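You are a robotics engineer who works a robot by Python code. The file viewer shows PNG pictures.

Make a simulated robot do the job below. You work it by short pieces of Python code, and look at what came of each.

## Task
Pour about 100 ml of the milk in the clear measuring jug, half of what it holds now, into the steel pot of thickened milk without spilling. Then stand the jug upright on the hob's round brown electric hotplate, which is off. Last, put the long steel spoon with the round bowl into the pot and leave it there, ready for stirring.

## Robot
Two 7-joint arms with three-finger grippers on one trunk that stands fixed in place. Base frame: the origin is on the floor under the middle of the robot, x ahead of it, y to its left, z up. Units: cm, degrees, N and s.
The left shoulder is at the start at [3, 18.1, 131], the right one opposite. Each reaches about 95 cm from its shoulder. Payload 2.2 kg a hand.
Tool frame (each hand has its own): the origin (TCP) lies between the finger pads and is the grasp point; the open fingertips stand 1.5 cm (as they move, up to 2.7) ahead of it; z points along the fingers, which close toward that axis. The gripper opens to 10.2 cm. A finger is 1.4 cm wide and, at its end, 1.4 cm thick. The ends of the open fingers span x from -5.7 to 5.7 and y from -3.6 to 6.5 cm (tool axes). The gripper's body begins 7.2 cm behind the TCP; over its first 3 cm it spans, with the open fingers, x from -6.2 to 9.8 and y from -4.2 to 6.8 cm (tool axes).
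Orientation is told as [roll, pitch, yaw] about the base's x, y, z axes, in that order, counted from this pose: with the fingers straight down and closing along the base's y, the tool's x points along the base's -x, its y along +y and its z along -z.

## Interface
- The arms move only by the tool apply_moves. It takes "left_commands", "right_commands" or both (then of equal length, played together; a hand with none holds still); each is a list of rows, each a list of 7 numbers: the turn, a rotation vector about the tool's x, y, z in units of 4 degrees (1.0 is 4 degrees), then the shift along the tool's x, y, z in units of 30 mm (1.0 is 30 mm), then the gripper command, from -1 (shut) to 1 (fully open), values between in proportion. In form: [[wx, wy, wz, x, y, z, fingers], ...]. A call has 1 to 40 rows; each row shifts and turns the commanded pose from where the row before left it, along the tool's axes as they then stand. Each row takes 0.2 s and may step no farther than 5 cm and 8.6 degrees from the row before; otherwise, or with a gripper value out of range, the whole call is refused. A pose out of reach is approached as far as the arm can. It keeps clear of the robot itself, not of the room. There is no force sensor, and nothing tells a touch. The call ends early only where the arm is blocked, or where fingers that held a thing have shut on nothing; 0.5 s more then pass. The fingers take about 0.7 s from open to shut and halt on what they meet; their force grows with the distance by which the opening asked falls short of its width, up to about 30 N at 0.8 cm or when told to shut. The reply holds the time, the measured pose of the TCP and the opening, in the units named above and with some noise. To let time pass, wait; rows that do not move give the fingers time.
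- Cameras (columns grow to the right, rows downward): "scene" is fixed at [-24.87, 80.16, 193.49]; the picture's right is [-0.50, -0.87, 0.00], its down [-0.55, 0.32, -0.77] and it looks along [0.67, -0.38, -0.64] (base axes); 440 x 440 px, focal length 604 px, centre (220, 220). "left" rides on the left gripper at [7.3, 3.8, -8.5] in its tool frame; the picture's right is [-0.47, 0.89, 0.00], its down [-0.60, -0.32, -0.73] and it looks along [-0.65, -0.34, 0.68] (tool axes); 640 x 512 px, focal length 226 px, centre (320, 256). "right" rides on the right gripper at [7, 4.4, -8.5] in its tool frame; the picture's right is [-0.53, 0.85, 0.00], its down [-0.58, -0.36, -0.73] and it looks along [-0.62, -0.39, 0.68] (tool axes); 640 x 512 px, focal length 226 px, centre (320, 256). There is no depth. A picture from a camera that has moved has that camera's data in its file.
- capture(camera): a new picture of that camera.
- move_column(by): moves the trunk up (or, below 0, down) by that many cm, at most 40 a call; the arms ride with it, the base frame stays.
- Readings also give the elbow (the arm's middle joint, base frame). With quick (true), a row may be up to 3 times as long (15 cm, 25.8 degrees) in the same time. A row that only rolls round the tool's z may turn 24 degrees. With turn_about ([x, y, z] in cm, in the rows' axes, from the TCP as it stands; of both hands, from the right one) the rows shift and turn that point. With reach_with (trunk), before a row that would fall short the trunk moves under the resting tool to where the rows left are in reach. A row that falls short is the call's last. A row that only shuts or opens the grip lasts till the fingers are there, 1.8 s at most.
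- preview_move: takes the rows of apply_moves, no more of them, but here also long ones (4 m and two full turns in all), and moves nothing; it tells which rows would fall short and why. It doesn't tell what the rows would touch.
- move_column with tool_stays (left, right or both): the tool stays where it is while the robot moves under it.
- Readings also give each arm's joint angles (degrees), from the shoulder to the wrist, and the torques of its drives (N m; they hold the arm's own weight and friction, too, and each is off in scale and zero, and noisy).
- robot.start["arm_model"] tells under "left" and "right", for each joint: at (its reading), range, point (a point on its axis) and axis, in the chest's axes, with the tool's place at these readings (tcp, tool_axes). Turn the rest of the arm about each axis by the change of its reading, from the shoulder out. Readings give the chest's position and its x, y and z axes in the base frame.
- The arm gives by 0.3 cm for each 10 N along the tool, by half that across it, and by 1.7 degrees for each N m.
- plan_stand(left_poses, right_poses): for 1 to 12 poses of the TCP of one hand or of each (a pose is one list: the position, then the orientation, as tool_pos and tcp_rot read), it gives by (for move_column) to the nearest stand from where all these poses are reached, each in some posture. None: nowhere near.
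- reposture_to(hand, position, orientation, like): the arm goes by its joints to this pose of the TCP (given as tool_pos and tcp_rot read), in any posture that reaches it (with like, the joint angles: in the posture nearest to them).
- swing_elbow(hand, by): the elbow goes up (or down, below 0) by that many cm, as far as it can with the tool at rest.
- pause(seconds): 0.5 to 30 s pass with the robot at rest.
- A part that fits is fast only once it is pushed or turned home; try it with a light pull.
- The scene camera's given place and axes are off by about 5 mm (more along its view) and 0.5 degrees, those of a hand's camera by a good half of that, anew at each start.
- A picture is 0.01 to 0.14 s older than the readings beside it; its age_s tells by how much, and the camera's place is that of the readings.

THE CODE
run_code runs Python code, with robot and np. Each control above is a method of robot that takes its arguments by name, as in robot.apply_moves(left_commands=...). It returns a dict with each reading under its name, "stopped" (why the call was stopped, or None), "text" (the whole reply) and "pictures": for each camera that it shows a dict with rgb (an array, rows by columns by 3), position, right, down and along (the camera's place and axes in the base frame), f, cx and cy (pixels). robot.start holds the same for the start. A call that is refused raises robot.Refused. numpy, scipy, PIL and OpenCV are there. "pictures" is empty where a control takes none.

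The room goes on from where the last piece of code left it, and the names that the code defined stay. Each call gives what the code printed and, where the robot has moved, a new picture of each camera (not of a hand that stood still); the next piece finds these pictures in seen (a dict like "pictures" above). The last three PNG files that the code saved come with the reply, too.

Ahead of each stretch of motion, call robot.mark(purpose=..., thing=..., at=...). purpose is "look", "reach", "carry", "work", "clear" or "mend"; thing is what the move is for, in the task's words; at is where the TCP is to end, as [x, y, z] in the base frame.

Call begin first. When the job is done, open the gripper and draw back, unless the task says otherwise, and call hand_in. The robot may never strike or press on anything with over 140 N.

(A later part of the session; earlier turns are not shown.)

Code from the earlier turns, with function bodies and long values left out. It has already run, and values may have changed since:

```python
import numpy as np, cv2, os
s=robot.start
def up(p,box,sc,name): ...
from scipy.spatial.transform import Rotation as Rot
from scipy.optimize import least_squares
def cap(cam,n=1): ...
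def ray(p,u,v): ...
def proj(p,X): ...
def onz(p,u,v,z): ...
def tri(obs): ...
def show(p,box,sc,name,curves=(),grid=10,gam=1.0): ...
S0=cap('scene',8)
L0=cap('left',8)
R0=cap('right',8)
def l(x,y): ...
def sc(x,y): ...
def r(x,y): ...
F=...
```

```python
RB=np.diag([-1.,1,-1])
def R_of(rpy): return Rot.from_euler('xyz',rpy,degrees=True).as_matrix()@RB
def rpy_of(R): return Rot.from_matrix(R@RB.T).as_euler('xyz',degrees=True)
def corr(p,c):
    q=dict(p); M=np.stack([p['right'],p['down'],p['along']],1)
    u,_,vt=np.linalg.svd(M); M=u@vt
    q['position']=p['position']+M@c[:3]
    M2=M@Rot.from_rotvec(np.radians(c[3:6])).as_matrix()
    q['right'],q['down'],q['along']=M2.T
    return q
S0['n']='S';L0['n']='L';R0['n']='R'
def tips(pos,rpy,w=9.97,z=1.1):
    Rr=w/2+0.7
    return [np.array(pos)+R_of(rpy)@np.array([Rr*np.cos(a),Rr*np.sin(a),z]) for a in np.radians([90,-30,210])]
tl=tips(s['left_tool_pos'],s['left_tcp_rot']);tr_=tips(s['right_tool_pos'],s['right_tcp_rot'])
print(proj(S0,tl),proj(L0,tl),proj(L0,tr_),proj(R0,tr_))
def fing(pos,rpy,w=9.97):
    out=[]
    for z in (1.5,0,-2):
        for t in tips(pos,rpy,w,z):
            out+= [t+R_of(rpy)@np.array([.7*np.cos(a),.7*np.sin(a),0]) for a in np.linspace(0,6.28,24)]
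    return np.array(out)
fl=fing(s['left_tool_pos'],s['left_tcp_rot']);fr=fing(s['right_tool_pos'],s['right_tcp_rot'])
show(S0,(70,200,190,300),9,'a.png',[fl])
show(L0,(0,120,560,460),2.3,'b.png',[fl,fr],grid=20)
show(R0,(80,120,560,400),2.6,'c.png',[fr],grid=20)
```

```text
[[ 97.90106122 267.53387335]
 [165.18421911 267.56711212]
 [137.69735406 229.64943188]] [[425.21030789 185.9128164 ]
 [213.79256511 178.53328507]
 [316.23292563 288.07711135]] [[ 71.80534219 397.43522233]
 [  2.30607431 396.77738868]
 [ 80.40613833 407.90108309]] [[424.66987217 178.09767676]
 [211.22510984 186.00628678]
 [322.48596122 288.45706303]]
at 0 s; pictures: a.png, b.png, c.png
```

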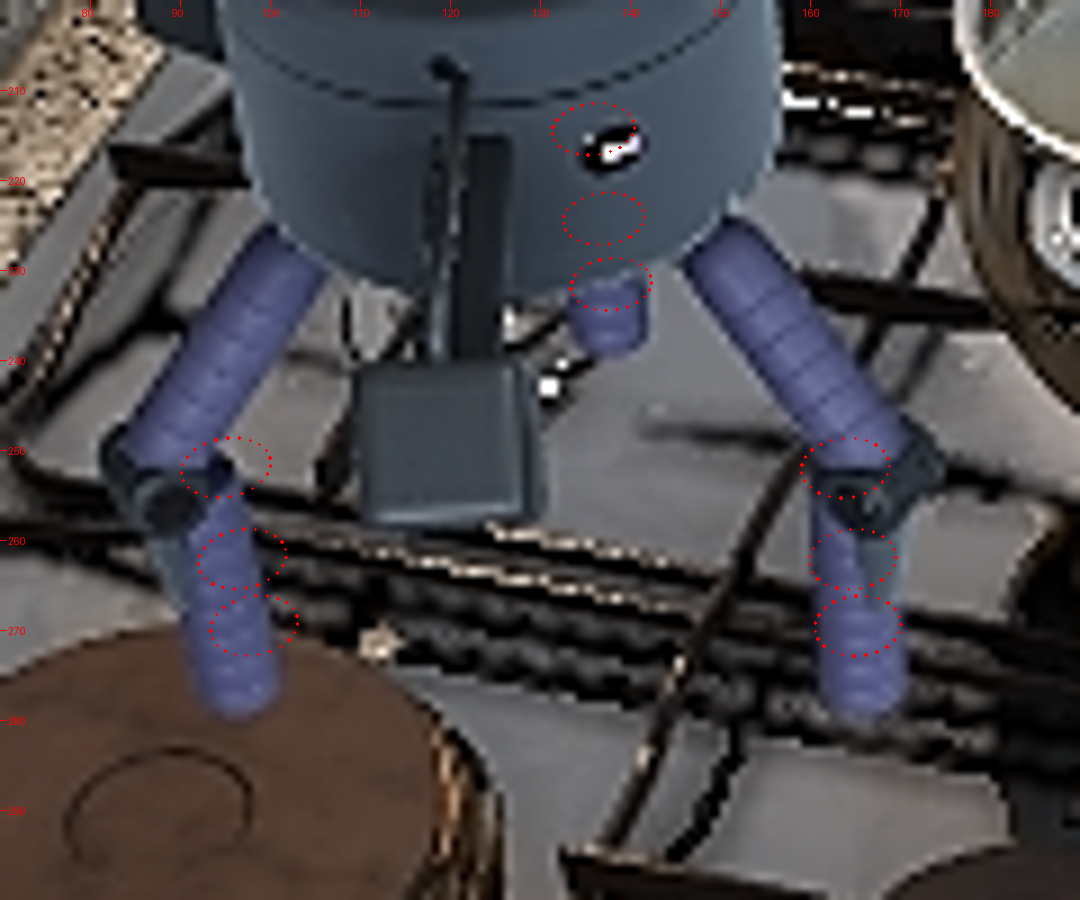

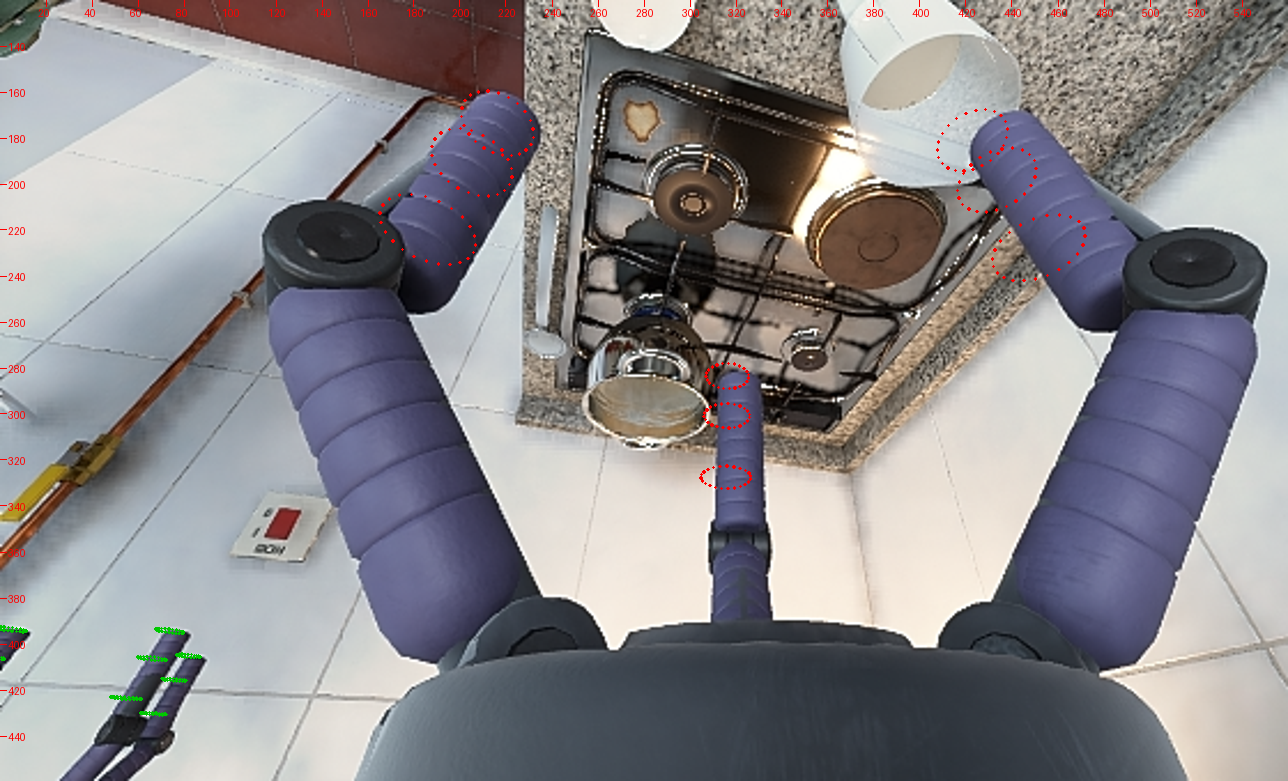

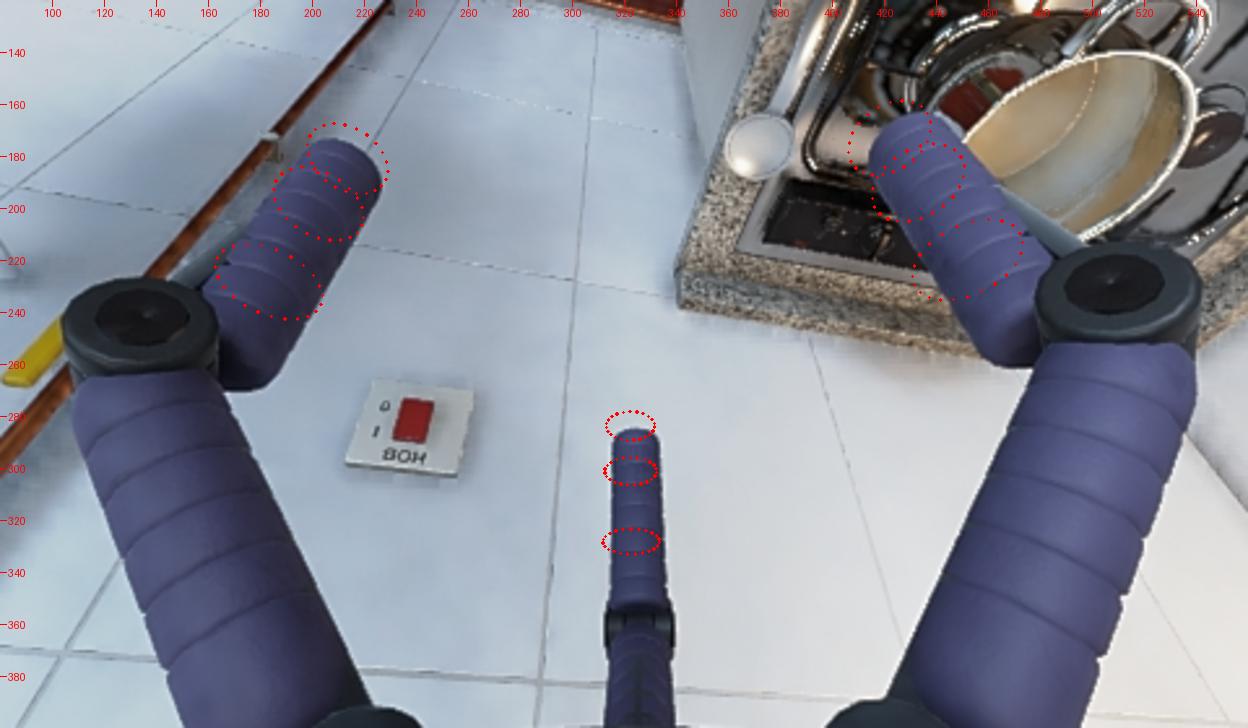

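```python
F['hobsw']=[(L0,123.7,347.7),(R0,239.2,281.7)]
F['tileX1']=[(S0,914/2.6,504/2.6),(R0,301.5,227.7)]
F['hobcornerBack']=[(S0,1.5,329.3)]
F['pipecorner']=[(L0,186.5,163.0),(R0,243.5,105.5)]
F['wood']=[]
F.pop('wood')
LINES={'hobfront':('a',[(L0,254.8,132.5),(L0,241.5,289),(S0,225.7,380.5),(S0,280.2,204.2),(R0,456,0),(R0,362.7,216.2)]),
'hobside':('b',[(L0,254.8,132.5),(L0,368.3,166.3),(S0,225.7,380.5),(S0,1.5,329.3)]),
'tv1':('z',[(S0,914/2.6,410/2.6),(S0,824/2.6,980/2.6),(R0,309.5,130),(R0,285.5,405)]),
'tv2':('z',[(S0,660/2.6,5/2.6),(S0,649/2.6,450/2.6),(R0,391.5,250),(R0,424,385),(L0,263.3,314),(L0,252,385)]),
}
F.pop('tileX1')
planar=['stain','crumb']; planar2=['hobcornerNear','hobcornerFar','hobcornerBack']
keys=list(F)
def X0(k):
    o=F[k]
    return tri(o)[0] if len(o)>1 else onz(*o[0],89)
def dirs(th):
    t=np.radians(th); return {'a':np.array([np.cos(t),np.sin(t),0]),'b':np.array([-np.sin(t),np.cos(t),0]),'z':np.array([0,0,1.])}
def res(x,verbose=False):
    C={'S':x[0:6],'L':x[6:12],'R':x[12:18]}
    cams={'S':corr(S0,C['S']),'L':corr(L0,C['L']),'R':corr(R0,C['R'])}
    out=list(x[0:6]/[.4,.4,.8,.4,.4,.4])+list(x[6:18]/0.25)
    th,w,z,cr,ct,cz=x[18:24]
    out+=[(w-10.2)/.3,(z-1.3)/.2]
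    Xs=x[24:24+3*len(keys)].reshape(-1,3); D=dict(zip(keys,Xs))
    for k in keys:
        for p,u,v in F[k]:
            e=(proj(cams[p['n']],D[k])-[u,v]); out+=list(e/0.6)
            if verbose: print(k,p['n'],D[k].round(2),e.round(1))
    out+=[(D['stain'][2]-D['crumb'][2])/.2,(D['hobcornerNear'][2]-D['hobcornerFar'][2])/.2,(D['hobcornerBack'][2]-D['hobcornerNear'][2])/.1]
    dd=dirs(th)
    for i,(k,(ax,obs)) in enumerate(LINES.items()):
        oth=[dd[a] for a in 'abz' if a!=ax]; c=x[24+3*len(keys)+2*i:][:2]; P=oth[0]*c[0]+oth[1]*c[1]
        for p,u,v in obs:
            cm=cams[p['n']];o,d=ray(cm,u,v);n=np.cross(P-o,dd[ax]);n/=np.linalg.norm(n)
            e=(n@d)*cm['f'];out.append(e/0.6)
            if verbose: print(k,p['n'],c.round(2),round(e,1))
    tl=tips(s['left_tool_pos'],s['left_tcp_rot'],w,z);tr_=tips(s['right_tool_pos'],s['right_tcp_rot'],w,z)
    def caps(pos,rpy):
        R=R_of(rpy);e=np.array([np.cos(np.pi/6),np.sin(np.pi/6),0]);t=np.array([-e[1],e[0],0])
        return [pos+R@(e*cr+t*ct*sg+[0,0,cz]) for sg in (1,-1)]
    cl=caps(np.array(s['left_tool_pos']),s['left_tcp_rot']);cR=caps(np.array(s['right_tool_pos']),s['right_tcp_rot'])
    for cm,X,ob,sg in (('L',tl,[(436,182),(217.5,174),(321.5,286)],1.5),('R',tr_,[(431,176),(210.5,186),(324.5,289)],1.5),('S',tl,[(96.3,276.5),(165.7,276.5),(137.7,237)],1),
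        ('L',tr_,[(76.5,395.5),(6.5,395),(84,406.7)],1.5),('L',cl,[(518.5,234),(147.5,224.5)],1),('R',cR,[(508.5,228),(135,242)],1),('S',cl,[(89.5,256.5),(165.8,256)],1)):
        e=proj(cams[cm],X)-ob;out+=list(e.ravel()/sg)
        if verbose: print(cm,e.round(1).tolist())
    return np.array(out)
x0=np.r_[np.zeros(18),-45,10.2,1.3,4,5,-3,np.ravel([X0(k) for k in keys]),58,89,0,89,65,30,65,70]
sol=least_squares(res,x0,loss='soft_l1');x=sol.x
print(x[:18].reshape(3,6).round(2),x[18:24].round(2),sol.cost);res(x,True)
CAL={'scene':x[0:6].copy(),'left':x[6:12].copy(),'right':x[12:18].copy()}
```

```text
[[ 0.26 -0.43  1.06  0.37 -0.24  0.07]
 [-0.38  0.02  0.05 -0.04 -0.11  0.11]
 [-0.11 -0.15 -0.01 -0.29 -0.16  0.33]] [-44.73  10.31   1.26   3.99   5.25  -3.66] 22.66317616321502
crumb L [81.87 49.84 89.77] [-0.3 -0.1]
crumb S [81.87 49.84 89.77] [-0.3 -0.1]
crumb R [81.87 49.84 89.77] [-0.  -0.1]
plate L [75.44 57.96 93.15] [0.1 0.1]
plate S [75.44 57.96 93.15] [0.1 0.1]
burner L [59.9  41.39 92.88] [-0.1  0.1]
burner S [59.9  41.39 92.88] [-0.1  0.1]
stain L [50.12 40.94 89.78] [ 0.1 -0. ]
stain S [50.12 40.94 89.78] [ 0.1 -0. ]
hobcornerNear L [40.53 41.62 89.77] [-0.1 -0.3]
hobcornerNear S [40.53 41.62 89.77] [-0.1 -0.5]
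hobcornerFar L [83.28 -0.74 89.85] [ 0.1 -0.1]
hobcornerFar S [83.28 -0.74 89.85] [-0.   0.5]
hobcornerFar R [83.28 -0.74 89.85] [-0.1  0.4]
spoonEnd L [53.81 24.99 90.13] [-0.1  0.6]
spoonEnd S [53.81 24.99 90.13] [-0.1  0.4]
spoonEnd R [53.81 24.99 90.13] [-0. -0.]
spoonBowl L [72.91  6.63 90.08] [-0.  -0.1]
spoonBowl S [72.91  6.63 90.08] [-0.1 -0.1]
spoonBowl R [72.91  6.63 90.08] [-0. -0.]
upstandTop L [83.26 -8.3  94.63] [0. 0.]
upstandTop S [83.26 -8.3  94.63] [-0.2 -0.2]
upstandTop R [83.26 -8.3  94.63] [-0.2 -0.2]
smallburner L [93.28 42.   92.02] [-0.  -0.1]
smallburner R [93.28 42.   92.02] [0. 0.]
red S [85.31  6.   91.03] [-0.1 -0.1]
red R [85.31  6.   91.03] [-0.1 -0.1]
handle end L [45.73 63.76 92.89] [0.7 0. ]
handle end S [45.73 63.76 92.89] [0.8 0. ]
hobsw L [ 65.87 -25.14 114.54] [0.1 0.2]
hobsw R [ 65.87 -25.14 114.54] [-0.1 -0.1]
hobcornerBack S [76.87 77.98 89.77] [-0. -0.]
pipecorner L [ 48.78 -41.6    3.24] [-0.4 -0.3]
pipecorner R [ 48.78 -41.6    3.24] [0.3 0.2]
hobfront L [58.07 89.65] 0.0
hobfront L [58.07 89.65] 0.2
hobfront S [58.07 89.65] -0.1
hobfront S [58.07 89.65] -0.3
hobfront R [58.07 89.65] 0.5
hobfront R [58.07 89.65] -0.2
hobside L [-0.6  89.94] 0.4
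hobside L [-0.6  89.94] -0.5
hobside S [-0.6  89.94] -0.6
hobside S [-0.6  89.94] 0.7
tv1 S [66.55 40.9 ] -0.2
tv1 S [66.55 40.9 ] 0.3
tv1 R [66.55 40.9 ] 0.0
tv1 R [66.55 40.9 ] -0.0
tv2 S [68.23 68.97] -0.9
tv2 S [68.23 68.97] 0.4
tv2 R [68.23 68.97] -3.8
tv2 R [68.23 68.97] 1.0
tv2 L [68.23 68.97] 1.3
tv2 L [68.23 68.97] -0.3
L [[0.7, -0.6], [1.7, 0.3], [0.2, 1.2]]
R [[-0.9, -0.2], [0.7, -0.6], [0.3, -0.3]]
S [[-0.0, -0.1], [0.6, -0.1], [0.2, -0.4]]
L [[0.2, 0.5], [-1.0, 0.4], [0.9, 0.2]]
L [[-0.6, 0.2], [-0.3, -0.4]]
R [[0.1, 0.5], [-0.1, -0.2]]
S [[-0.5, -0.2], [-0.8, 0.3]]
at 0 s; pictures: none, as the robot has not moved
```

```python
S=corr(S0,CAL['scene']);L=corr(L0,CAL['left']);Rr=corr(R0,CAL['right'])
def circ(c,n=120):
    a=np.linspace(0,2*np.pi,n);return np.stack([c[0]+c[3]*np.cos(a),c[1]+c[3]*np.sin(a),np.full(n,c[2])],1)
def cdist(p,pts,C):
    q=proj(p,C);pts=np.atleast_2d(pts)
    a=q[:-1][None];b=q[1:][None];P=pts[:,None]
    t=np.clip(((P-a)*(b-a)).sum(-1)/((b-a)**2).sum(-1),0,1)
    dv=P-a-t[...,None]*(b-a);d=np.linalg.norm(dv,axis=-1);i=d.argmin(1);k=np.arange(len(pts))
    e=(b-a)[0,i];sg=np.sign(e[:,0]*dv[k,i,1]-e[:,1]*dv[k,i,0])
    return d[k,i]*sg
def fitc(obs,c0,fixz=None):
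    def f(c):
        o=np.concatenate([cdist(p,pts,circ(c,200)) for p,pts in obs])
        return o if fixz is None else np.r_[o,(c[2]-fixz)*100]
    so=least_squares(f,c0);print(so.x.round(2),np.abs(so.fun).max().round(2));return so.x
def px(pts,o,s_): return np.array(pts,float)/s_+o
jrS=px([(400,163),(470,158),(540,168),(620,198),(670,243),(692,320),(675,410),(620,485),(400,587),(340,592),(260,578),(180,530),(135,465),(126,400),(145,335)],(30,290),9)
jrL=px([(270,660),(310,587),(380,510),(470,447),(560,413),(650,403),(740,415),(820,457),(875,540),(889,620),(878,690),(480,1002),(400,993),(320,955),(262,880),(243,780)],(345,90),9)
jr=fitc([(S,jrS),(L,jrL)],[50,68,103,6])
jbS=px([(310,915),(350,950),(410,975),(480,982),(560,968),(630,936),(680,895)],(30,290),9)
jbL=px([(310,243),(370,210),(440,196),(500,204),(540,224)],(345,90),9)
jb=fitc([(S,jbS),(L,jbL)],[50,68,89.5,4.5],89.6)
jmL=px([(280,683),(350,700),(420,695),(480,677),(540,645),(595,585),(635,510),(652,430)],(345,90),9)
jmS=px([(375,580),(430,558),(490,541),(540,537),(290,820),(330,855),(400,882),(470,887),(540,872),(590,850),(620,828)],(30,290),9)
jm=fitc([(S,jmS),(L,jmL)],[50,68,93,4.7])
pS=px([(80,250),(105,190),(180,140),(310,116),(420,132),(500,175),(541,245),(510,325),(430,372),(310,393),(200,378),(110,320)],(165,165),7)
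pL=px([(216,935),(240,895),(300,874),(380,875),(460,900),(512,960),(480,1010),(400,1028),(310,1017),(245,980)],(215,125),5.5)
pR=px([(487,692),(560,622),(650,574),(740,562),(810,585),(836,650),(810,720),(750,790),(680,843)],(330,0),4)
pr=fitc([(S,pS),(L,pL),(Rr,pR)],[72,22,105,7.5])
pmR=px([(686,575),(684,620),(655,675),(600,725),(545,750)],(330,0),4)
pmS=px([(215,355),(260,342),(310,337),(370,345),(415,360)],(165,165),7)
pm=fitc([(S,pmS),(Rr,pmR)],[72,22,96,7.5])
hS=px([(219,550),(240,495),(290,455),(345,440),(430,452),(470,480),(478,520),(450,570),(400,600),(235,590)],(0,160),4)
hL=px([(775,580),(800,515),(870,460),(950,441),(1030,460),(1065,520),(1040,595),(970,650),(890,665),(810,640)],(215,125),5.5)
hR=px([(1235,165),(1170,225),(1130,290),(1122,340),(1150,375),(1200,383)],(330,0),4)
hp=fitc([(S,hS),(L,hL),(Rr,hR)],[75,58,93,7.5])
cs=[circ(c) for c in (jr,jb,jm,pr,pm,hp)]
show(S,(30,290,140,410),9,'a.png',cs)
show(L,(345,90,455,210),9,'b.png',cs)
show(Rr,(330,0,640,260),4,'c.png',cs)
```

```text
[ 54.82  66.14 104.92   5.83] 0.82
[-52.71 116.52  89.6  114.68] 6.88
[55.31 66.21 92.79  4.82] 0.94
[ 77.04  25.03 105.4    7.84] 1.3
[77.34 25.41 96.43  6.27] 0.49
[76.46 58.01 92.22  7.25] 6.92
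at 0 s; pictures: a.png, b.png, c.png
```

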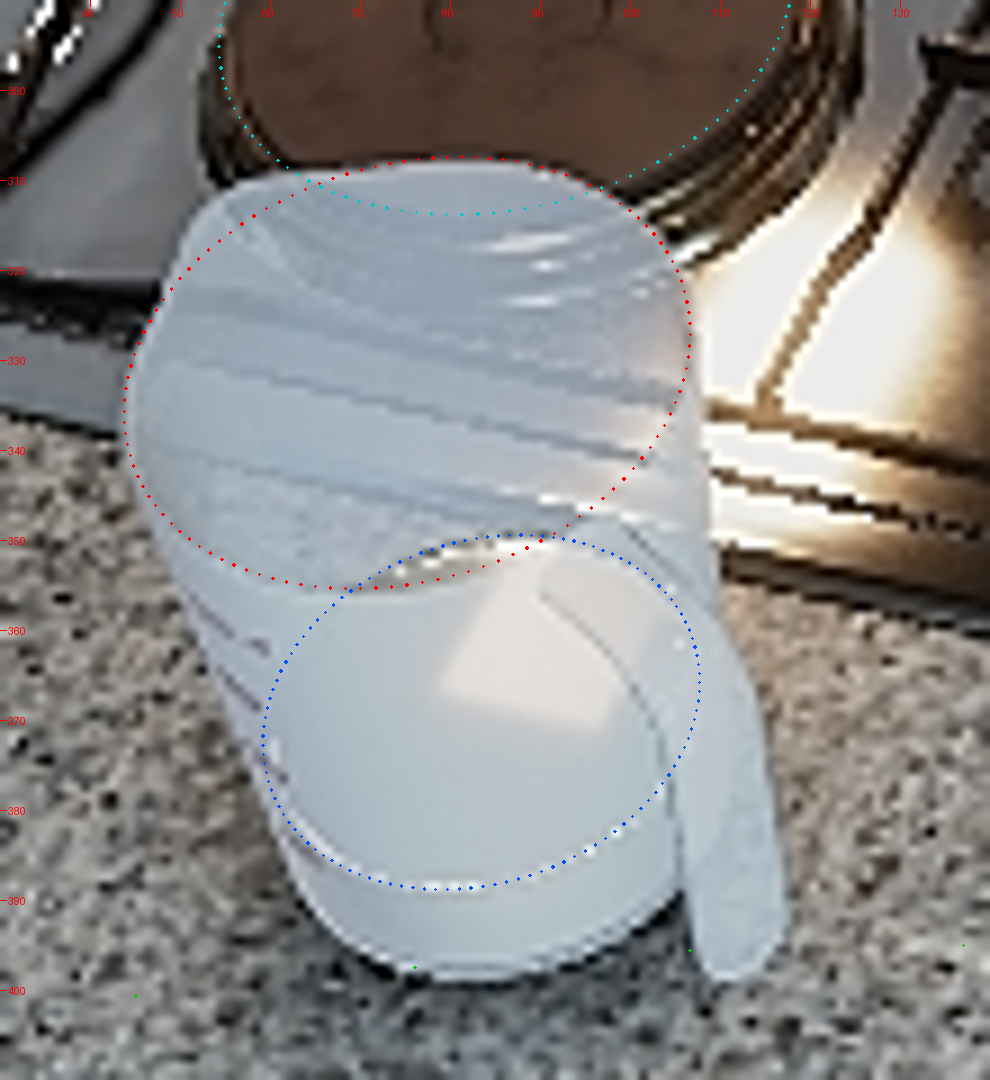

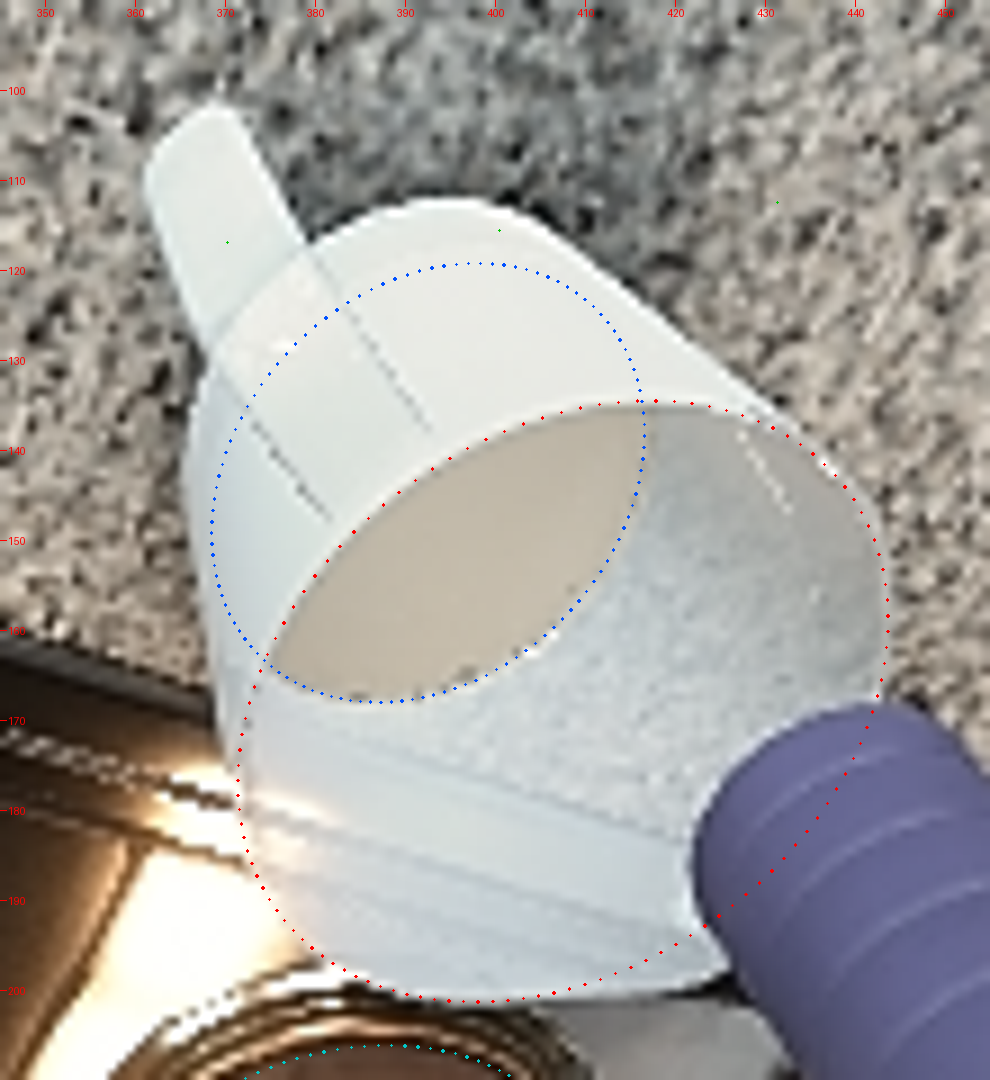

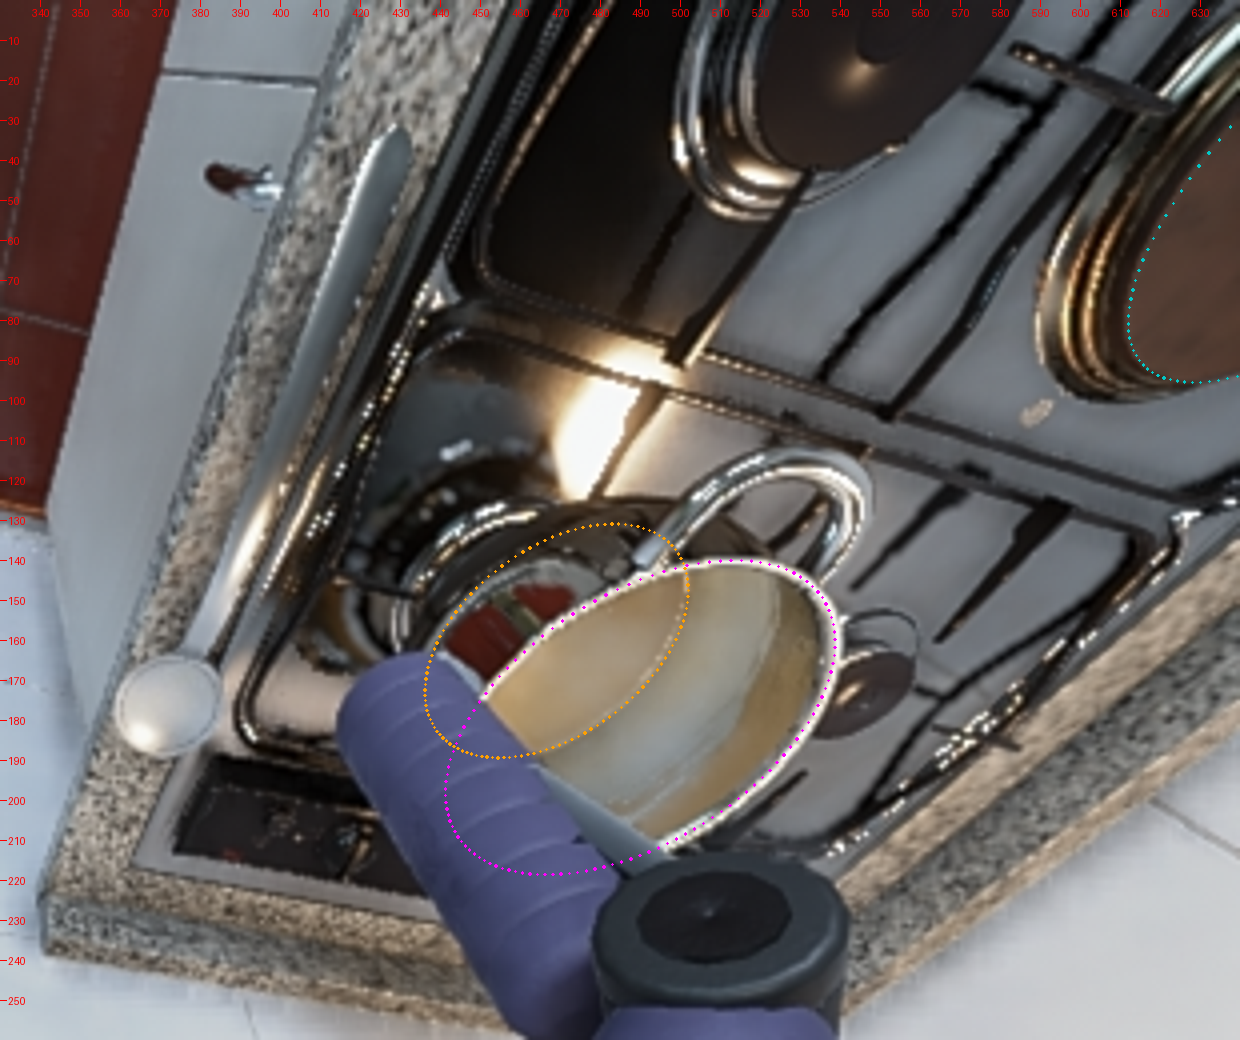

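```python
def f(v):
    cx,cy,zr,rr,zb,rb,zm,rm=v;o=[]
    for obs,c in (([(S,jrS),(L,jrL)],(cx,cy,zr,rr)),([(S,jbS),(L,jbL)],(cx,cy,zb,rb)),([(S,jmS),(L,jmL)],(cx,cy,zm,rm))):
        o+=[cdist(p,pts,circ(c,200)) for p,pts in obs]
    return np.concatenate(o)
so=least_squares(f,[55,66,104.8,5.8,89.7,4.7,92.8,4.8]);J=so.x;print(J.round(2),np.abs(so.fun).max())
hp=fitc([(S,hS[:-1]),(L,hL),(Rr,hR[1:])],[75,58,93,7.5])
jc=np.array([J[0],J[1],0])
def onplane(p,u,v,P,n):
    o,d=ray(p,u,v);return o+d*((P-o)@n)/(d@n)
# handle root edges, on the cylinder near the rim
for nm,p,pts in (('L',L,px([(332,520),(433,435)],(345,90),9)),('S',S,px([(541,592),(612,520)],(30,290),9))):
    for z in (104.5,104,103.5):
        Q=np.array([onz(p,*q,z) for q in pts]);d=Q-jc;print(nm,z,np.hypot(d[:,0],d[:,1]).round(2),np.degrees(np.arctan2(-d[:,1],-d[:,0])).round(1),np.linalg.norm(Q[0]-Q[1]).round(2))
for z in (92,93,94,95):
    Q=np.array([onz(L,*q,z) for q in px([(140,165),(225,95)],(345,90),9)]);d=Q-jc;print('end',z,np.hypot(d[:,0],d[:,1]).round(2),np.degrees(np.arctan2(-d[:,1],-d[:,0])).round(1),np.linalg.norm(Q[0]-Q[1]).round(2))
    Q=np.array([onz(S,*q,z) for q in px([(700,975),(790,930)],(30,290),9)]);d=Q-jc;print('endS',z,np.hypot(d[:,0],d[:,1]).round(2),np.degrees(np.arctan2(-d[:,1],-d[:,0])).round(1),np.linalg.norm(Q[0]-Q[1]).round(2))
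# spout outline
Q=np.array([onz(S,*q,J[2]) for q in px([(145,335),(165,290),(180,240),(200,208),(235,180),(280,168),(340,168),(400,163)],(30,290),9)]);d=Q-jc
print('spout',np.hypot(d[:,0],d[:,1]).round(2),np.degrees(np.arctan2(d[:,1],d[:,0])).round(1))
dd=dirs(-44.73)
def ab(X): X=np.asarray(X);return np.array([X@dd['a'],X@dd['b'],X[2]]).round(1)
print('pot',ab(pr[:3]),'plate',ab(hp[:3]),'jug',ab([55,66,90]),'hob',ab([40.5,41.6,90]),ab([83.3,-.7,90]),ab([76.9,78,90]))
for a in (-5,-0.6,3,7):
    print('hood corner top',ab(onplane(S,388/2.6,160/2.6,dd['a']*a,dd['a'])),'side bottom',ab(onplane(S,225/2.6,260/2.6,dd['a']*a,dd['a'])),'cab corner',ab(onplane(S,125/2.6,381/2.6,dd['a']*a,dd['a'])))
for nm,q in (('rest bowl',(279,108)),('rest handle',(281,0)),('wood',(410,50)),('wood2',(434,0)),('edge',(228,100))): print(nm,onz(L,*q,90.5).round(1),ab(onz(L,*q,90.5)))
```

```text
[ 54.9   66.15 104.81   5.85  90.1    5.04  93.31   4.85] 1.0867406461656621
[76.36 57.94 92.13  7.28] 3.19
L 104.5 [6.18 6.24] [24.   5.4] 2.01
L 104 [5.96 6.01] [24.7  5.1] 2.04
L 103.5 [5.73 5.78] [25.5  4.8] 2.07
S 104.5 [6.76 6.18] [ 3.4 21.8] 2.16
S 104 [6.36 5.83] [ 4.3 24.2] 2.17
S 103.5 [5.96 5.5 ] [ 5.3 26.8] 2.18
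end 92 [9.3  9.14] [21.1  8.7] 2.0
endS 92 [8.21 8.81] [11.9 25.7] 2.12
end 93 [9.58 9.42] [20.6  8.8] 1.96
endS 93 [8.87 9.38] [10.1 22.9] 2.1
end 94 [9.86 9.71] [20.1  8.9] 1.92
endS 94 [9.54 9.97] [ 8.5 20.4] 2.08
end 95 [10.14 10.  ] [19.7  9. ] 1.88
endS 95 [10.21 10.58] [ 7.1 18.3] 2.06
spout [5.77 5.94 6.56 6.9  7.03 6.74 6.09 5.82] [ 51.9  39.8  28.1  20.7  12.5   4.8  -5.3 -17.5]
pot [ 37.1  72.  105.4] plate [13.5 94.9 92.1] jug [-7.4 85.6 90. ] hob [-0.5 58.1 90. ] [59.7 58.1 90. ] [ -0.3 109.5  90. ]
hood corner top [ -5.   67.2 159.9] side bottom [ -5.   77.  153.1] cab corner [ -5.   84.7 144.3]
hood corner top [ -0.6  69.  157.7] side bottom [ -0.6  79.4 150.5] cab corner [ -0.6  87.6 141.1]
hood corner top [  3.   70.5 155.9] side bottom [  3.   81.4 148.3] cab corner [  3.   90.  138.5]
hood corner top [  7.   72.1 154. ] side bottom [  7.   83.6 146. ] cab corner [  7.   92.6 135.6]
rest bowl [39.2 48.9 90.5] [-6.5 62.3 90.5]
rest handle [28.  57.3 90.5] [-20.4  60.3  90.5]
wood [42.6 73.1 90.5] [-21.2  81.9  90.5]
wood2 [38.6 77.4 90.5] [-27.   82.2  90.5]
edge [33.6 41.1 90.5] [-5.  52.8 90.5]
at 0 s; pictures: none, as the robot has not moved
```

```python
psi=np.radians(14.8);eu=np.array([np.cos(psi),np.sin(psi),0]);ev=np.array([-eu[1],eu[0],0]);ez=np.array([0,0,1.])
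for off,pts in ((1.0,[(541,592),(590,635),(630,680),(660,735),(672,800),(682,880),(697,965)]),(-1.0,[(612,520),(660,562),(720,622),(752,680),(768,760),(780,850),(791,915)])):
    Q=np.array([onplane(S,*q,jc+ev*off,ev) for q in px(pts,(30,290),9)]);print(off,np.c_[(Q-jc)@eu,Q[:,2]].round(1).tolist())
AM=s['arm_model']
def fk(hand,q,chest=None,axes=None):
    m=AM[hand];P=np.array(m['point'],float);A=np.array(m['axis'],float);A/=np.linalg.norm(A,axis=1)[:,None]
    R=np.eye(3);t=np.zeros(3);pts=[]
    for i in range(7):
        pts.append(R@P[i]+t)
        Ri=Rot.from_rotvec(A[i]*np.radians(q[i]-m['at'][i])).as_matrix()
        t=R@(P[i]-Ri@P[i])+t;R=R@Ri
    c=np.array(s['chest position'] if chest is None else chest);Cx=np.array(s['chest axes'] if axes is None else axes).T
    return c+Cx@(R@np.array(m['tcp'])+t),Cx@R@np.array(m['tool_axes']).T,np.array([c+Cx@p for p in pts])
print(fk('left',s['left_joint angles']))
def Rgrip(head,pitch,cam):
    # head: heading, pitch: down, cam: angle of the camera's nominal side from 'up', positive toward the left
    h=np.radians(head);p=np.radians(pitch);c=np.radians(cam)
    f=np.array([np.cos(h),np.sin(h),0]);lft=np.array([-np.sin(h),np.cos(h),0])
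    z=f*np.cos(p)-ez*np.sin(p);u=f*np.sin(p)+ez*np.cos(p)
    e=u*np.cos(c)+lft*np.sin(c);t=np.cross(z,e)
    xx=e*np.cos(np.pi/6)-t*np.sin(np.pi/6)
    return np.stack([xx,np.cross(z,xx),z],1)
def ik(hand,p,R,q0,chest=None):
    lo,hi=np.array(AM[hand]['range']).T
    def f(q):
        a,b,_=fk(hand,q,chest);return np.r_[a-p,30*Rot.from_matrix(b@R.T).as_rotvec(),0.002*(q-q0)]
    so=least_squares(f,np.clip(q0,lo+.01,hi-.01),bounds=(lo,hi));return so.x,np.linalg.norm(so.fun[:6])
from scipy.spatial.transform import Slerp
def track(hand,poses,q0,chest=None,n=10,pr_=True):
    q=np.array(q0,float);p0,Ra,_=fk(hand,q,chest)
    for p,R in poses:
        sl=Slerp([0,1],Rot.from_matrix([Ra,R]));mx=0
        for t in np.linspace(0,1,n+1)[1:]:
            q,e=ik(hand,p0+(np.array(p)-p0)*t,sl(t).as_matrix(),q,chest);mx=max(mx,e)
        pts=fk(hand,q,chest)[2]
        if pr_: print('  ',q.round(0),round(mx,2),'elbow',ab(pts[3]),'wrist',ab(pts[5]))
        p0,Ra=np.array(p,float),R
    return q
for cam in (-90,-30,30,90):
    print(cam, np.degrees(Rot.from_matrix(Rgrip(14.8,15,cam)@R_of(s['left_tcp_rot']).T).magnitude()).round())
    track('left',[([45.3,63.6,98.5],Rgrip(14.8,15,cam)),([55,22,116],Rgrip(14.8,15,cam)),([64.5,21.7,123.3],Rgrip(14.8,87,cam)),([55,22,116],Rgrip(14.8,15,cam)),([67,54,101],Rgrip(22,15,cam))],s['left_joint angles'])
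```

```text
1.0 [[-5.9, 103.5], [-7.7, 103.8], [-9.0, 103.5], [-9.8, 102.5], [-9.7, 100.3], [-9.4, 97.3], [-9.3, 94.1]]
-1.0 [[-5.7, 103.9], [-7.4, 104.0], [-9.4, 103.9], [-10.2, 102.9], [-10.3, 100.3], [-10.1, 97.0], [-10.0, 94.6]]
(array([ 38.8509834 ,  58.07641965, 133.13565658]), array([[-1.00001115e+00,  4.09826856e-04,  2.52990547e-03],
       [ 3.93752599e-04,  1.00000518e+00,  6.13935946e-04],
       [-2.52992633e-03,  6.14487471e-04, -1.00001649e+00]]), array([[  2.979518  ,  12.430417  , 115.259876  ],
       [  2.98046972,  18.17034262, 130.99913077],
       [  5.87993581,  26.66421391, 147.42173728],
       [ 11.75463754,  37.13309624, 162.28791064],
       [ 20.55238903,  44.82748173, 162.6532979 ],
       [ 38.80056281,  58.0640865 , 155.9860137 ],
       [ 38.81537721,  58.0594824 , 148.98592316]]))
-90 144.0
   [ 66.  40.  30.  81. 126.  62. -56.] 0.0 elbow [-24.4  47.  137.4] wrist [-23.8  58.  104.4]
   [ 19. -28.  95.  83. 164.  50. -69.] 7.55 elbow [-11.   28.8 149. ] wrist [  5.2  39.9 120.3]
   [ -2.  24.  42.  40. 158. -73. -37.] 8.46 elbow [  3.4  38.  151.3] wrist [ 29.9  59.8 146.1]
   [  3. -24.  95.  81.  20. -54.  91.] 0.0 elbow [ -7.8  28.  149.3] wrist [ 12.4  35.3 121.9]
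   [ 38.  34.  67.  34. -20. -39. 115.] 0.0 elbow [ -8.5  44.1 132.9] wrist [  0.9  65.2 106.9]
-30 168.0
   [  45.    4.   95.   29. -164.   18.  -41.] 18.08 elbow [-12.9  36.5 137.8] wrist [ -7.4  61.1 113.8]
   [   3.  -24.   95.   82. -160.   55.  -29.] 16.88 elbow [ -7.7  28.1 149.3] wrist [ 12.4  35.3 121.9]
   [  -2.   36.   11.   66.  -23.   66. -155.] 0.0 elbow [  3.1  39.6 155.1] wrist [ 29.9  59.8 146.1]
   [   3.  -24.   95.   81. -160.   54.  -29.] 0.0 elbow [ -7.8  28.  149.3] wrist [ 12.4  35.3 121.9]
   [  31.   31.   89.    2. -164.   23.  -34.] 6.64 elbow [ -5.1  38.6 130. ] wrist [  7.   64.7 110.4]
30 122.0
   [ 66.  18.  86.  29. -64. -53. -98.] 0.04 elbow [-20.2  38.1 132.7] wrist [-23.8  58.  104.4]
   [   3.  -23.   93.   82.   20.  -55. -149.] 0.0 elbow [ -7.6  28.4 149.5] wrist [ 12.4  35.3 121.9]
   [   6.   34.  -11.  124.   54.   -5. -172.] 20.27 elbow [ -5.1  38.8 159.8] wrist [ 15.5  49.7 134. ]
   [   3.   41.    1.  139.   16.  -82. -139.] 16.88 elbow [  2.   41.5 154.5] wrist [ 12.4  35.3 121.9]
   [  38.   66.  -11.   94.  -15.  -54. -131.] 0.0 elbow [ -9.   52.2 137.6] wrist [  0.9  65.2 106.9]
90 86.0
   [  65.   17.   95.    2.   81.   44. -172.] 9.17 elbow [-18.7  36.2 131.4] wrist [-26.   63.6 111.3]
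   [  3. -23.  94.  82.  20. -55. -89.] 14.55 elbow [ -7.7  28.3 149.4] wrist [ 12.4  35.3 121.9]
   [  -8.   39.  -11.  106.  128.  -44. -172.] 12.42 elbow [  1.3  36.6 159.7] wrist [ 28.5  48.1 141.3]
   [  3.  34.  13. 133.  16. -81. -80.] 9.13 elbow [  1.4  40.9 154.4] wrist [ 12.4  35.3 121.9]
   [ 38.  61.  -0.  89. -15. -54. -71.] 0.0 elbow [ -9.   52.  137.5] wrist [  0.9  65.2 106.9]
at 0 s; pictures: none, as the robot has not moved
```

```python
def rows_from(p,R,poses,g):
    rows=[];p=np.array(p,float);g=np.broadcast_to(g,len(poses))
    for (p2,R2),gi in zip(poses,g):
        rows.append([float(v) for v in np.r_[np.degrees(Rot.from_matrix(R.T@R2).as_rotvec())/4,R.T@(np.array(p2)-p)/3,gi]]);p,R=np.array(p2,float),R2
    return rows
def Rjug(head,tilt): return Rot.from_euler('ZY',[head,tilt],degrees=True).as_matrix()
# retained volume
def vol(tilt,rb=4.6,rt=5.75,H=14.9,lip=(6.9,14.9)):
    h=np.linspace(0,H,600);r=rb+(rt-rb)*h/H
    u0=lip[0]+(h-lip[1])/np.tan(np.radians(tilt));c=np.clip(u0/r,-1,1)
    return np.mean(r*r*(np.arccos(c)-c*np.sqrt(1-c*c)))*H
for t in range(56,82,2): print(t,round(vol(t)),round(vol(t,lip=(5.75,14.9))))
PITCH=20
G=np.array([-9.9,0.62,8.9]);LIP=np.array([7.0,0,15.2])
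def tcp_from_lip(lip,head,tilt):
    Rj=Rjug(head,tilt);return np.array(lip)+Rj@(G-LIP),Rj@Rgrip(0,PITCH,90)
def tcp_from_base(b,head,tilt=0):
    Rj=Rjug(head,tilt);return np.array(b)+Rj@G,Rj@Rgrip(0,PITCH,90)
pg,Rg=tcp_from_base([J[0],J[1],89.6],14.8);print(pg)
p0=np.array(s['left_tool_pos']);Rs=R_of(s['left_tcp_rot'])
pre=pg-Rg[:,2]*9
app=[(p0+(pre-p0)*t,Rgrip(14.8,90+(PITCH-90)*t,135.3+(90-135.3)*t)) for t in np.linspace(0,1,7)[1:]]
print(np.degrees(Rot.from_matrix(Rgrip(14.8,90,135.3)@Rs.T).magnitude()))
path=app+[(pg,Rg),(pg+[0,0,9],Rg),tcp_from_lip([66,52,115],8,10),tcp_from_lip([71,36,115],3,32),tcp_from_lip([74,26,113],3,52),tcp_from_lip([75,25,110],3,64),tcp_from_lip([75,25,109],3,75),tcp_from_lip([74,26,113],3,52),tcp_from_lip([75,38,115],0,30),tcp_from_base([76.3,57.9,97],0),tcp_from_base([76.3,57.9,92.2],0)]
o=robot.preview_move(left_commands=rows_from(p0,Rs,path,1));print(o)
for dz in (0,-10):
    ch=np.array(s['chest position'])+[0,0,dz];print(dz);track('left',path,s['left_joint angles'],ch,n=5)
```

```text
56 374 507
58 326 459
60 280 412
62 237 366
64 196 321
66 158 278
68 124 237
70 93 198
72 65 162
74 41 128
76 22 96
78 8 68
80 1 43
[45.17247249 64.21939718 98.5       ]
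3.5281675645624898e-15
{'stopped': None, 'text': 'left hand would fall short: row 5, 6, 7, 8, 9, 10, 11, 12, 13, 14, 15, 16, 17 (row 5: joint 3, 7 at its end (1 is at the shoulder); short by 2.4 cm and 7.0 degrees; another posture of the arm reaches the last pose; with reach_with the robot looks for a place from which the rows are in reach)', 'left hand would fall short': 'row 5, 6, 7, 8, 9, 10, 11, 12, 13, 14, 15, 16, 17 (row 5: joint 3, 7 at its end (1 is at the shoulder); short by 2.4 cm and 7.0 degrees; another posture of the arm reaches the last pose; with reach_with the robot looks for a place from which the rows are in reach)', 'pictures': {}}
0
   [ 44.   6.   5.  93. -10.  52. -49.] 0.0 elbow [-19.   33.  162.8] wrist [-16.2  65.2 150. ]
   [ 50.   3.  10. 101.   4.  31. -72.] 0.0 elbow [-19.9  32.5 162.4] wrist [-19.1  61.6 143.4]
   [  57.   -2.   27.   99.   46.   19. -125.] 0.0 elbow [-20.7  33.3 160. ] wrist [-21.9  58.3 135.9]
   [  63.  -15.   63.   79.   83.   27. -172.] 0.0 elbow [-20.6  32.5 153.5] wrist [-24.4  55.4 127.7]
   [  68.  -19.   95.   43.   78.   38. -172.] 3.4 elbow [-19.7  31.  144.2] wrist [-27.5  55.9 121.2]
   [  72.    9.   95.    9.   76.   53. -172.] 9.67 elbow [-21.5  34.7 133.9] wrist [-32.8  60.3 113.2]
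   [  64.   17.   95.    2.   79.   41. -172.] 9.07 elbow [-18.6  36.2 131.4] wrist [-25.6  63.8 111.5]
   [  64.    3.   95.   12.   80.   43. -172.] 6.74 elbow [-18.9  35.3 136.7] wrist [-26.2  64.  118.5]
   [  48.  -29.   95.   53.   76.   26. -172.] 5.97 elbow [-15.8  29.3 147.8] wrist [-13.1  56.9 126.7]
   [  21.    3.   23.  111.   84.   -4. -170.] 2.23 elbow [-13.4  34.5 161.3] wrist [  3.3  52.5 136.6]
   [   0.   28.  -11.  124.  105.  -25. -172.] 7.89 elbow [ -6.   35.8 162.2] wrist [ 17.4  47.4 139.3]
   [  -3.   34.  -11.  118.  112.  -32. -172.] 13.36 elbow [ -2.4  36.8 160.8] wrist [ 22.   47.4 138.3]
   [  -6.   38.  -11.  113.  118.  -40. -172.] 18.88 elbow [ -0.   36.9 159.9] wrist [ 25.4  47.4 138.7]
   [   0.   28.  -11.  124.  105.  -25. -172.] 16.69 elbow [ -6.   35.8 162.2] wrist [ 17.4  47.4 139.3]
   [  24.   34.  -26.  128.   81.    1. -172.] 6.34 elbow [-12.5  38.4 160.2] wrist [  3.   57.5 135.6]
   [  46.   74.  -26.   69.   76.   38. -172.] 7.6 elbow [-13.7  52.  136.8] wrist [-10.2  80.6 117.4]
   [  47.   83.  -26.   58.   76.   41. -172.] 7.86 elbow [-13.1  52.4 130.3] wrist [-10.6  81.5 111.4]
-10
   [ 41.   5.  -1.  85. -10.  66. -48.] 0.0 elbow [-18.9  30.8 154.2] wrist [-16.2  65.2 150. ]
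   [ 47.  -1.   4.  97.   0.  45. -67.] 0.0 elbow [-19.7  28.7 154.7] wrist [-19.1  61.6 143.4]
   [  54.   -4.   11.  104.   26.   28. -102.] 0.0 elbow [-20.1  28.7 154.1] wrist [-21.9  58.3 135.9]
   [  61.  -12.   35.   98.   72.   26. -158.] 0.0 elbow [-20.5  29.8 150.9] wrist [-24.4  55.4 127.7]
   [  67.  -36.   95.   56.   80.   38. -172.] 0.0 elbow [-18.2  26.3 139.2] wrist [-26.5  53.2 118.8]
   [  70.  -21.   95.   39.   77.   47. -172.] 7.45 elbow [-19.9  30.3 134.9] wrist [-30.3  56.9 115.1]
   [  63.    0.   95.   15.   80.   42. -172.] 7.2 elbow [-18.9  35.  127.8] wrist [-26.1  63.8 109.6]
   [  61.  -19.   95.   32.   81.   40. -172.] 5.34 elbow [-18.3  31.5 134.6] wrist [-24.9  61.3 118. ]
   [  46.  -44.   95.   62.   78.   25. -172.] 3.08 elbow [-16.   24.2 141. ] wrist [-12.9  54.  123.3]
   [ 16. -21.  48.  90. -19.  22. -65.] 0.01 elbow [-15.9  27.3 151. ] wrist [  3.3  52.5 136.6]
   [ -1.  -0.  39.  69. -25.  56. -48.] 0.0 elbow [ -7.6  32.5 150.2] wrist [ 18.7  54.4 144.2]
   [ -2.  18.  30.  54. -21.  74. -51.] 0.0 elbow [ -1.3  36.7 147.4] wrist [ 24.8  59.5 145.2]
   [ -2.  38.  16.  36. -20.  96. -55.] 0.0 elbow [  5.1  40.3 142.6] wrist [ 29.5  64.7 146.5]
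   [ -1.   0.  38.  70. -25.  56. -48.] 0.0 elbow [ -7.7  32.6 150.4] wrist [ 18.7  54.4 144.2]
   [ 20. -12.  44.  83.  -5.  21. -83.] 0.0 elbow [-14.3  31.  150.1] wrist [  3.   57.4 135.5]
   [  44.   17.   77.   11.   80.   35. -172.] 0.0 elbow [-12.5  41.3 127.2] wrist [ -9.3  73.2 113.7]
   [  45.   25.   79.    2.   79.   36. -172.] 0.34 elbow [-11.9  41.6 123. ] wrist [ -9.3  73.4 109.2]
at 0 s; pictures: scene
```

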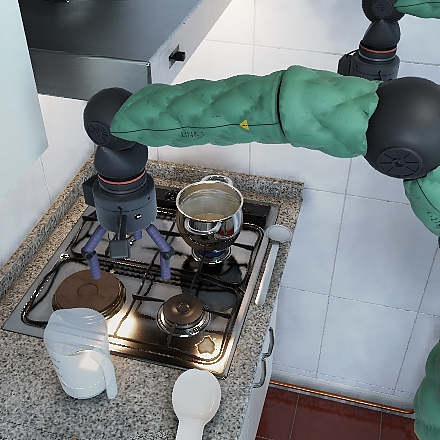

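```python
PITCH=20;CAM=270
G=np.array([-9.9,-0.62,8.9])
def tcp_from_lip(lip,head,tilt):
    Rj=Rjug(head,tilt);return np.array(lip)+Rj@(G-LIP),Rj@RG
def tcp_from_base(b,head,tilt=0):
    Rj=Rjug(head,tilt);return np.array(b)+Rj@G,Rj@RG
RG=Rgrip(0,PITCH,CAM)
pg,Rg=tcp_from_base([J[0],J[1],89.6],14.8);print(pg)
pre=pg-Rg[:,2]*8
app=[(p0+(pre-p0)*t,Rgrip(14.8,90+(PITCH-90)*t,135.3+(CAM-135.3)*t)) for t in np.linspace(0,1,7)[1:]]
path=app+[(pg,Rg),(pg+[0,0,9],Rg),tcp_from_lip([66,52,115],5,10),tcp_from_lip([71,36,115],0,32),tcp_from_lip([74,26,113],3,52),tcp_from_lip([75,25,110],3,64),tcp_from_lip([75,25,109],3,73),tcp_from_lip([74,26,113],3,52),tcp_from_lip([75,38,115],0,30),tcp_from_base([76.3,57.9,97],5),tcp_from_base([76.3,57.9,92.2],5)]
o=robot.preview_move(left_commands=rows_from(p0,Rs,path,1));print(o['text'])
for dz in (0,-10,-18):
    ch=np.array(s['chest position'])+[0,0,dz];print(dz);track('left',path,s['left_joint angles'],ch,n=4)
```

```text
[45.48922523 63.02053618 98.5       ]
every row is in reach
0
   [ 44.   6.   5.  93. -10.  52. -19.] 0.0 elbow [-18.9  33.1 162.7] wrist [-15.9  65.3 149.9]
   [ 50.   3.  11. 101.   3.  31. -11.] 0.0 elbow [-19.8  32.6 162.4] wrist [-18.6  61.7 143.3]
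   [ 56.  -1.  25. 101.  47.  18. -35.] 0.0 elbow [-20.6  33.6 160.1] wrist [-21.1  58.4 135.7]
   [ 62.  -9.  53.  86.  91.  25. -60.] 0.0 elbow [-20.9  33.9 154.6] wrist [-23.4  55.6 127.4]
   [ 67.  -2.  63.  79. 111.  41. -61.] 0.0 elbow [-22.4  36.4 148.7] wrist [-25.3  53.3 118.5]
   [ 71.  12.  64.  71. 117.  58. -50.] 0.0 elbow [-24.5  39.5 141.5] wrist [-26.7  51.8 109. ]
   [ 64.  24.  59.  60. 122.  52. -48.] 0.0 elbow [-22.2  42.9 137.5] wrist [-22.9  58.3 106.3]
   [ 63.   9.  58.  71. 120.  49. -44.] 0.0 elbow [-21.7  40.3 145.1] wrist [-22.9  58.3 115.3]
   [ 50.  -7.  59.  87. 119.  35. -43.] 0.0 elbow [-18.   36.  152.3] wrist [-13.5  54.4 123.2]
   [ 21.   2.  24. 110. 124.  -2. -33.] 0.0 elbow [-13.6  34.5 161.1] wrist [  3.   52.8 136.6]
   [  1.  19.  11.  97. 147. -38. -38.] 0.0 elbow [ -5.4  36.2 160.9] wrist [ 19.6  53.5 144.2]
   [  0.  32.   6.  81. 156. -57. -46.] 0.0 elbow [ -0.2  39.2 157.6] wrist [ 25.7  58.7 145.2]
   [  0.  43.   1.  66. 159. -74. -50.] 0.0 elbow [  3.6  41.1 154. ] wrist [ 29.6  62.9 146.1]
   [  1.  19.  12.  96. 147. -38. -38.] 0.0 elbow [ -5.4  36.2 160.9] wrist [ 19.6  53.5 144.2]
   [ 23.  14.  13. 109. 136.   0. -46.] 0.0 elbow [-12.2  37.8 160. ] wrist [  3.9  56.5 135.5]
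   [ 44.  47.  13.  77. 128.  40. -47.] 0.0 elbow [-13.4  50.4 141.2] wrist [ -6.4  70.5 113.7]
   [ 45.  53.  14.  72. 128.  41. -48.] 0.0 elbow [-13.   51.3 137.2] wrist [ -6.4  70.5 108.9]
-10
   [ 41.   5.  -0.  85. -10.  66. -18.] 0.0 elbow [-18.8  30.9 154.2] wrist [-15.9  65.3 149.9]
   [47. -1.  5. 97. -0. 45. -6.] 0.0 elbow [-19.6  28.8 154.6] wrist [-18.6  61.7 143.3]
   [ 53.  -3.  11. 105.  25.  27. -10.] 0.0 elbow [-20.1  28.9 154.1] wrist [-21.1  58.4 135.7]
   [ 60.  -9.  31. 101.  75.  24. -41.] 0.0 elbow [-20.6  30.3 151.2] wrist [-23.4  55.6 127.4]
   [ 65.  -8.  46.  95. 105.  37. -52.] 0.0 elbow [-21.7  33.1 146.6] wrist [-25.3  53.3 118.5]
   [ 70.   2.  51.  90. 116.  55. -46.] 0.0 elbow [-23.9  37.3 140.5] wrist [-26.7  51.8 109. ]
   [ 63.  13.  48.  79. 122.  50. -46.] 0.0 elbow [-22.3  41.3 136.7] wrist [-22.9  58.3 106.3]
   [ 61.   2.  44.  87. 118.  45. -38.] 0.0 elbow [-21.5  37.5 143.2] wrist [-22.9  58.3 115.3]
   [ 47. -10.  41. 102. 112.  30. -32.] 0.0 elbow [-18.5  32.  149.3] wrist [-13.5  54.4 123.2]
   [ 17.   5.   1. 118. -19.  15. 113.] 0.02 elbow [-16.1  30.2 155. ] wrist [  3.   52.8 136.6]
   [ -3.  20.  -3.  97. -27.  51. 137.] 0.0 elbow [ -7.4  33.8 153.5] wrist [ 19.6  53.6 144.2]
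   [ -3.  34.  -6.  78. -22.  70. 132.] 0.0 elbow [ -1.3  37.3 150. ] wrist [ 25.7  58.7 145.2]
   [ -3.  46. -10.  60. -20.  88. 128.] 0.0 elbow [  3.6  39.7 145.8] wrist [ 29.6  62.9 146.1]
   [ -3.  20.  -2.  96. -27.  51. 137.] 0.0 elbow [ -7.4  33.8 153.5] wrist [ 19.6  53.6 144.2]
   [ 18.  10.   1. 112. -12.  13. 105.] 0.0 elbow [-14.4  33.2 153.7] wrist [  3.9  56.5 135.5]
   [41. 11. 84. 14. 89. 28.  1.] 0.01 elbow [-11.6  39.4 128.3] wrist [ -6.4  70.5 113.7]
   [42. 18. 84.  8. 93. 29. -4.] 0.0 elbow [-11.2  40.  125. ] wrist [ -6.4  70.5 108.9]
-18
   [ 38.   8.  -5.  76. -11.  79. -17.] 0.0 elbow [-18.5  30.8 146.4] wrist [-15.9  65.3 149.9]
   [44. -1. -0. 91. -2. 57. -2.] 0.0 elbow [-19.6  27.2 147.5] wrist [-18.6  61.7 143.3]
   [ 51.  -6.   5. 102.  16.  37.   2.] 0.0 elbow [-19.8  25.7 147.7] wrist [-21.1  58.4 135.7]
   [ 57.  -9.  16. 107.  56.  27. -19.] 0.0 elbow [-20.   26.7 146.6] wrist [-23.4  55.6 127.4]
   [ 64. -11.  32. 104.  96.  35. -40.] 0.0 elbow [-20.8  29.5 143.4] wrist [-25.3  53.3 118.5]
   [ 68.  -4.  39. 101. 113.  52. -40.] 0.0 elbow [-22.8  34.  138.7] wrist [-26.7  51.8 109. ]
   [ 61.   6.  39.  90. 120.  46. -41.] 0.0 elbow [-21.9  38.7 135. ] wrist [-22.9  58.3 106.3]
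   [ 59.  -2.  33.  96. 113.  41. -30.] 0.0 elbow [-21.   34.3 140.4] wrist [-22.9  58.3 115.3]
   [ 44. -11.  25. 109.  98.  25. -15.] 0.0 elbow [-19.   28.2 145.3] wrist [-13.5  54.4 123.2]
   [ 13.  -0.  -0. 112. -16.  27. 112.] 0.01 elbow [-17.7  27.2 147.9] wrist [  3.   52.8 136.6]
   [ -6.  19.  -4.  88. -25.  63. 134.] 0.0 elbow [ -8.   32.6 146.3] wrist [ 19.6  53.6 144.2]
   [ -6.  34.  -8.  68. -21.  83. 130.] 0.0 elbow [ -0.8  36.4 142.5] wrist [ 25.7  58.7 145.2]
   [ -5.  50. -12.  44. -20. 103. 125.] 0.0 elbow [  5.7  39.4 136.8] wrist [ 29.6  62.9 146.1]
   [ -6.  18.  -4.  87. -25.  63. 134.] 0.0 elbow [ -8.   32.6 146.3] wrist [ 19.6  53.6 144.2]
   [ 15.   5.   1. 106. -12.  25. 107.] 0.0 elbow [-15.8  30.2 147. ] wrist [  3.9  56.5 135.5]
   [39.  3. 70. 35. 89. 26.  2.] 0.0 elbow [-12.8  39.4 127.9] wrist [ -6.4  70.5 113.7]
   [40.  7. 74. 29. 94. 27. -4.] 0.0 elbow [-12.4  40.1 124.7] wrist [ -6.4  70.5 108.9]
at 0 s; pictures: scene
```

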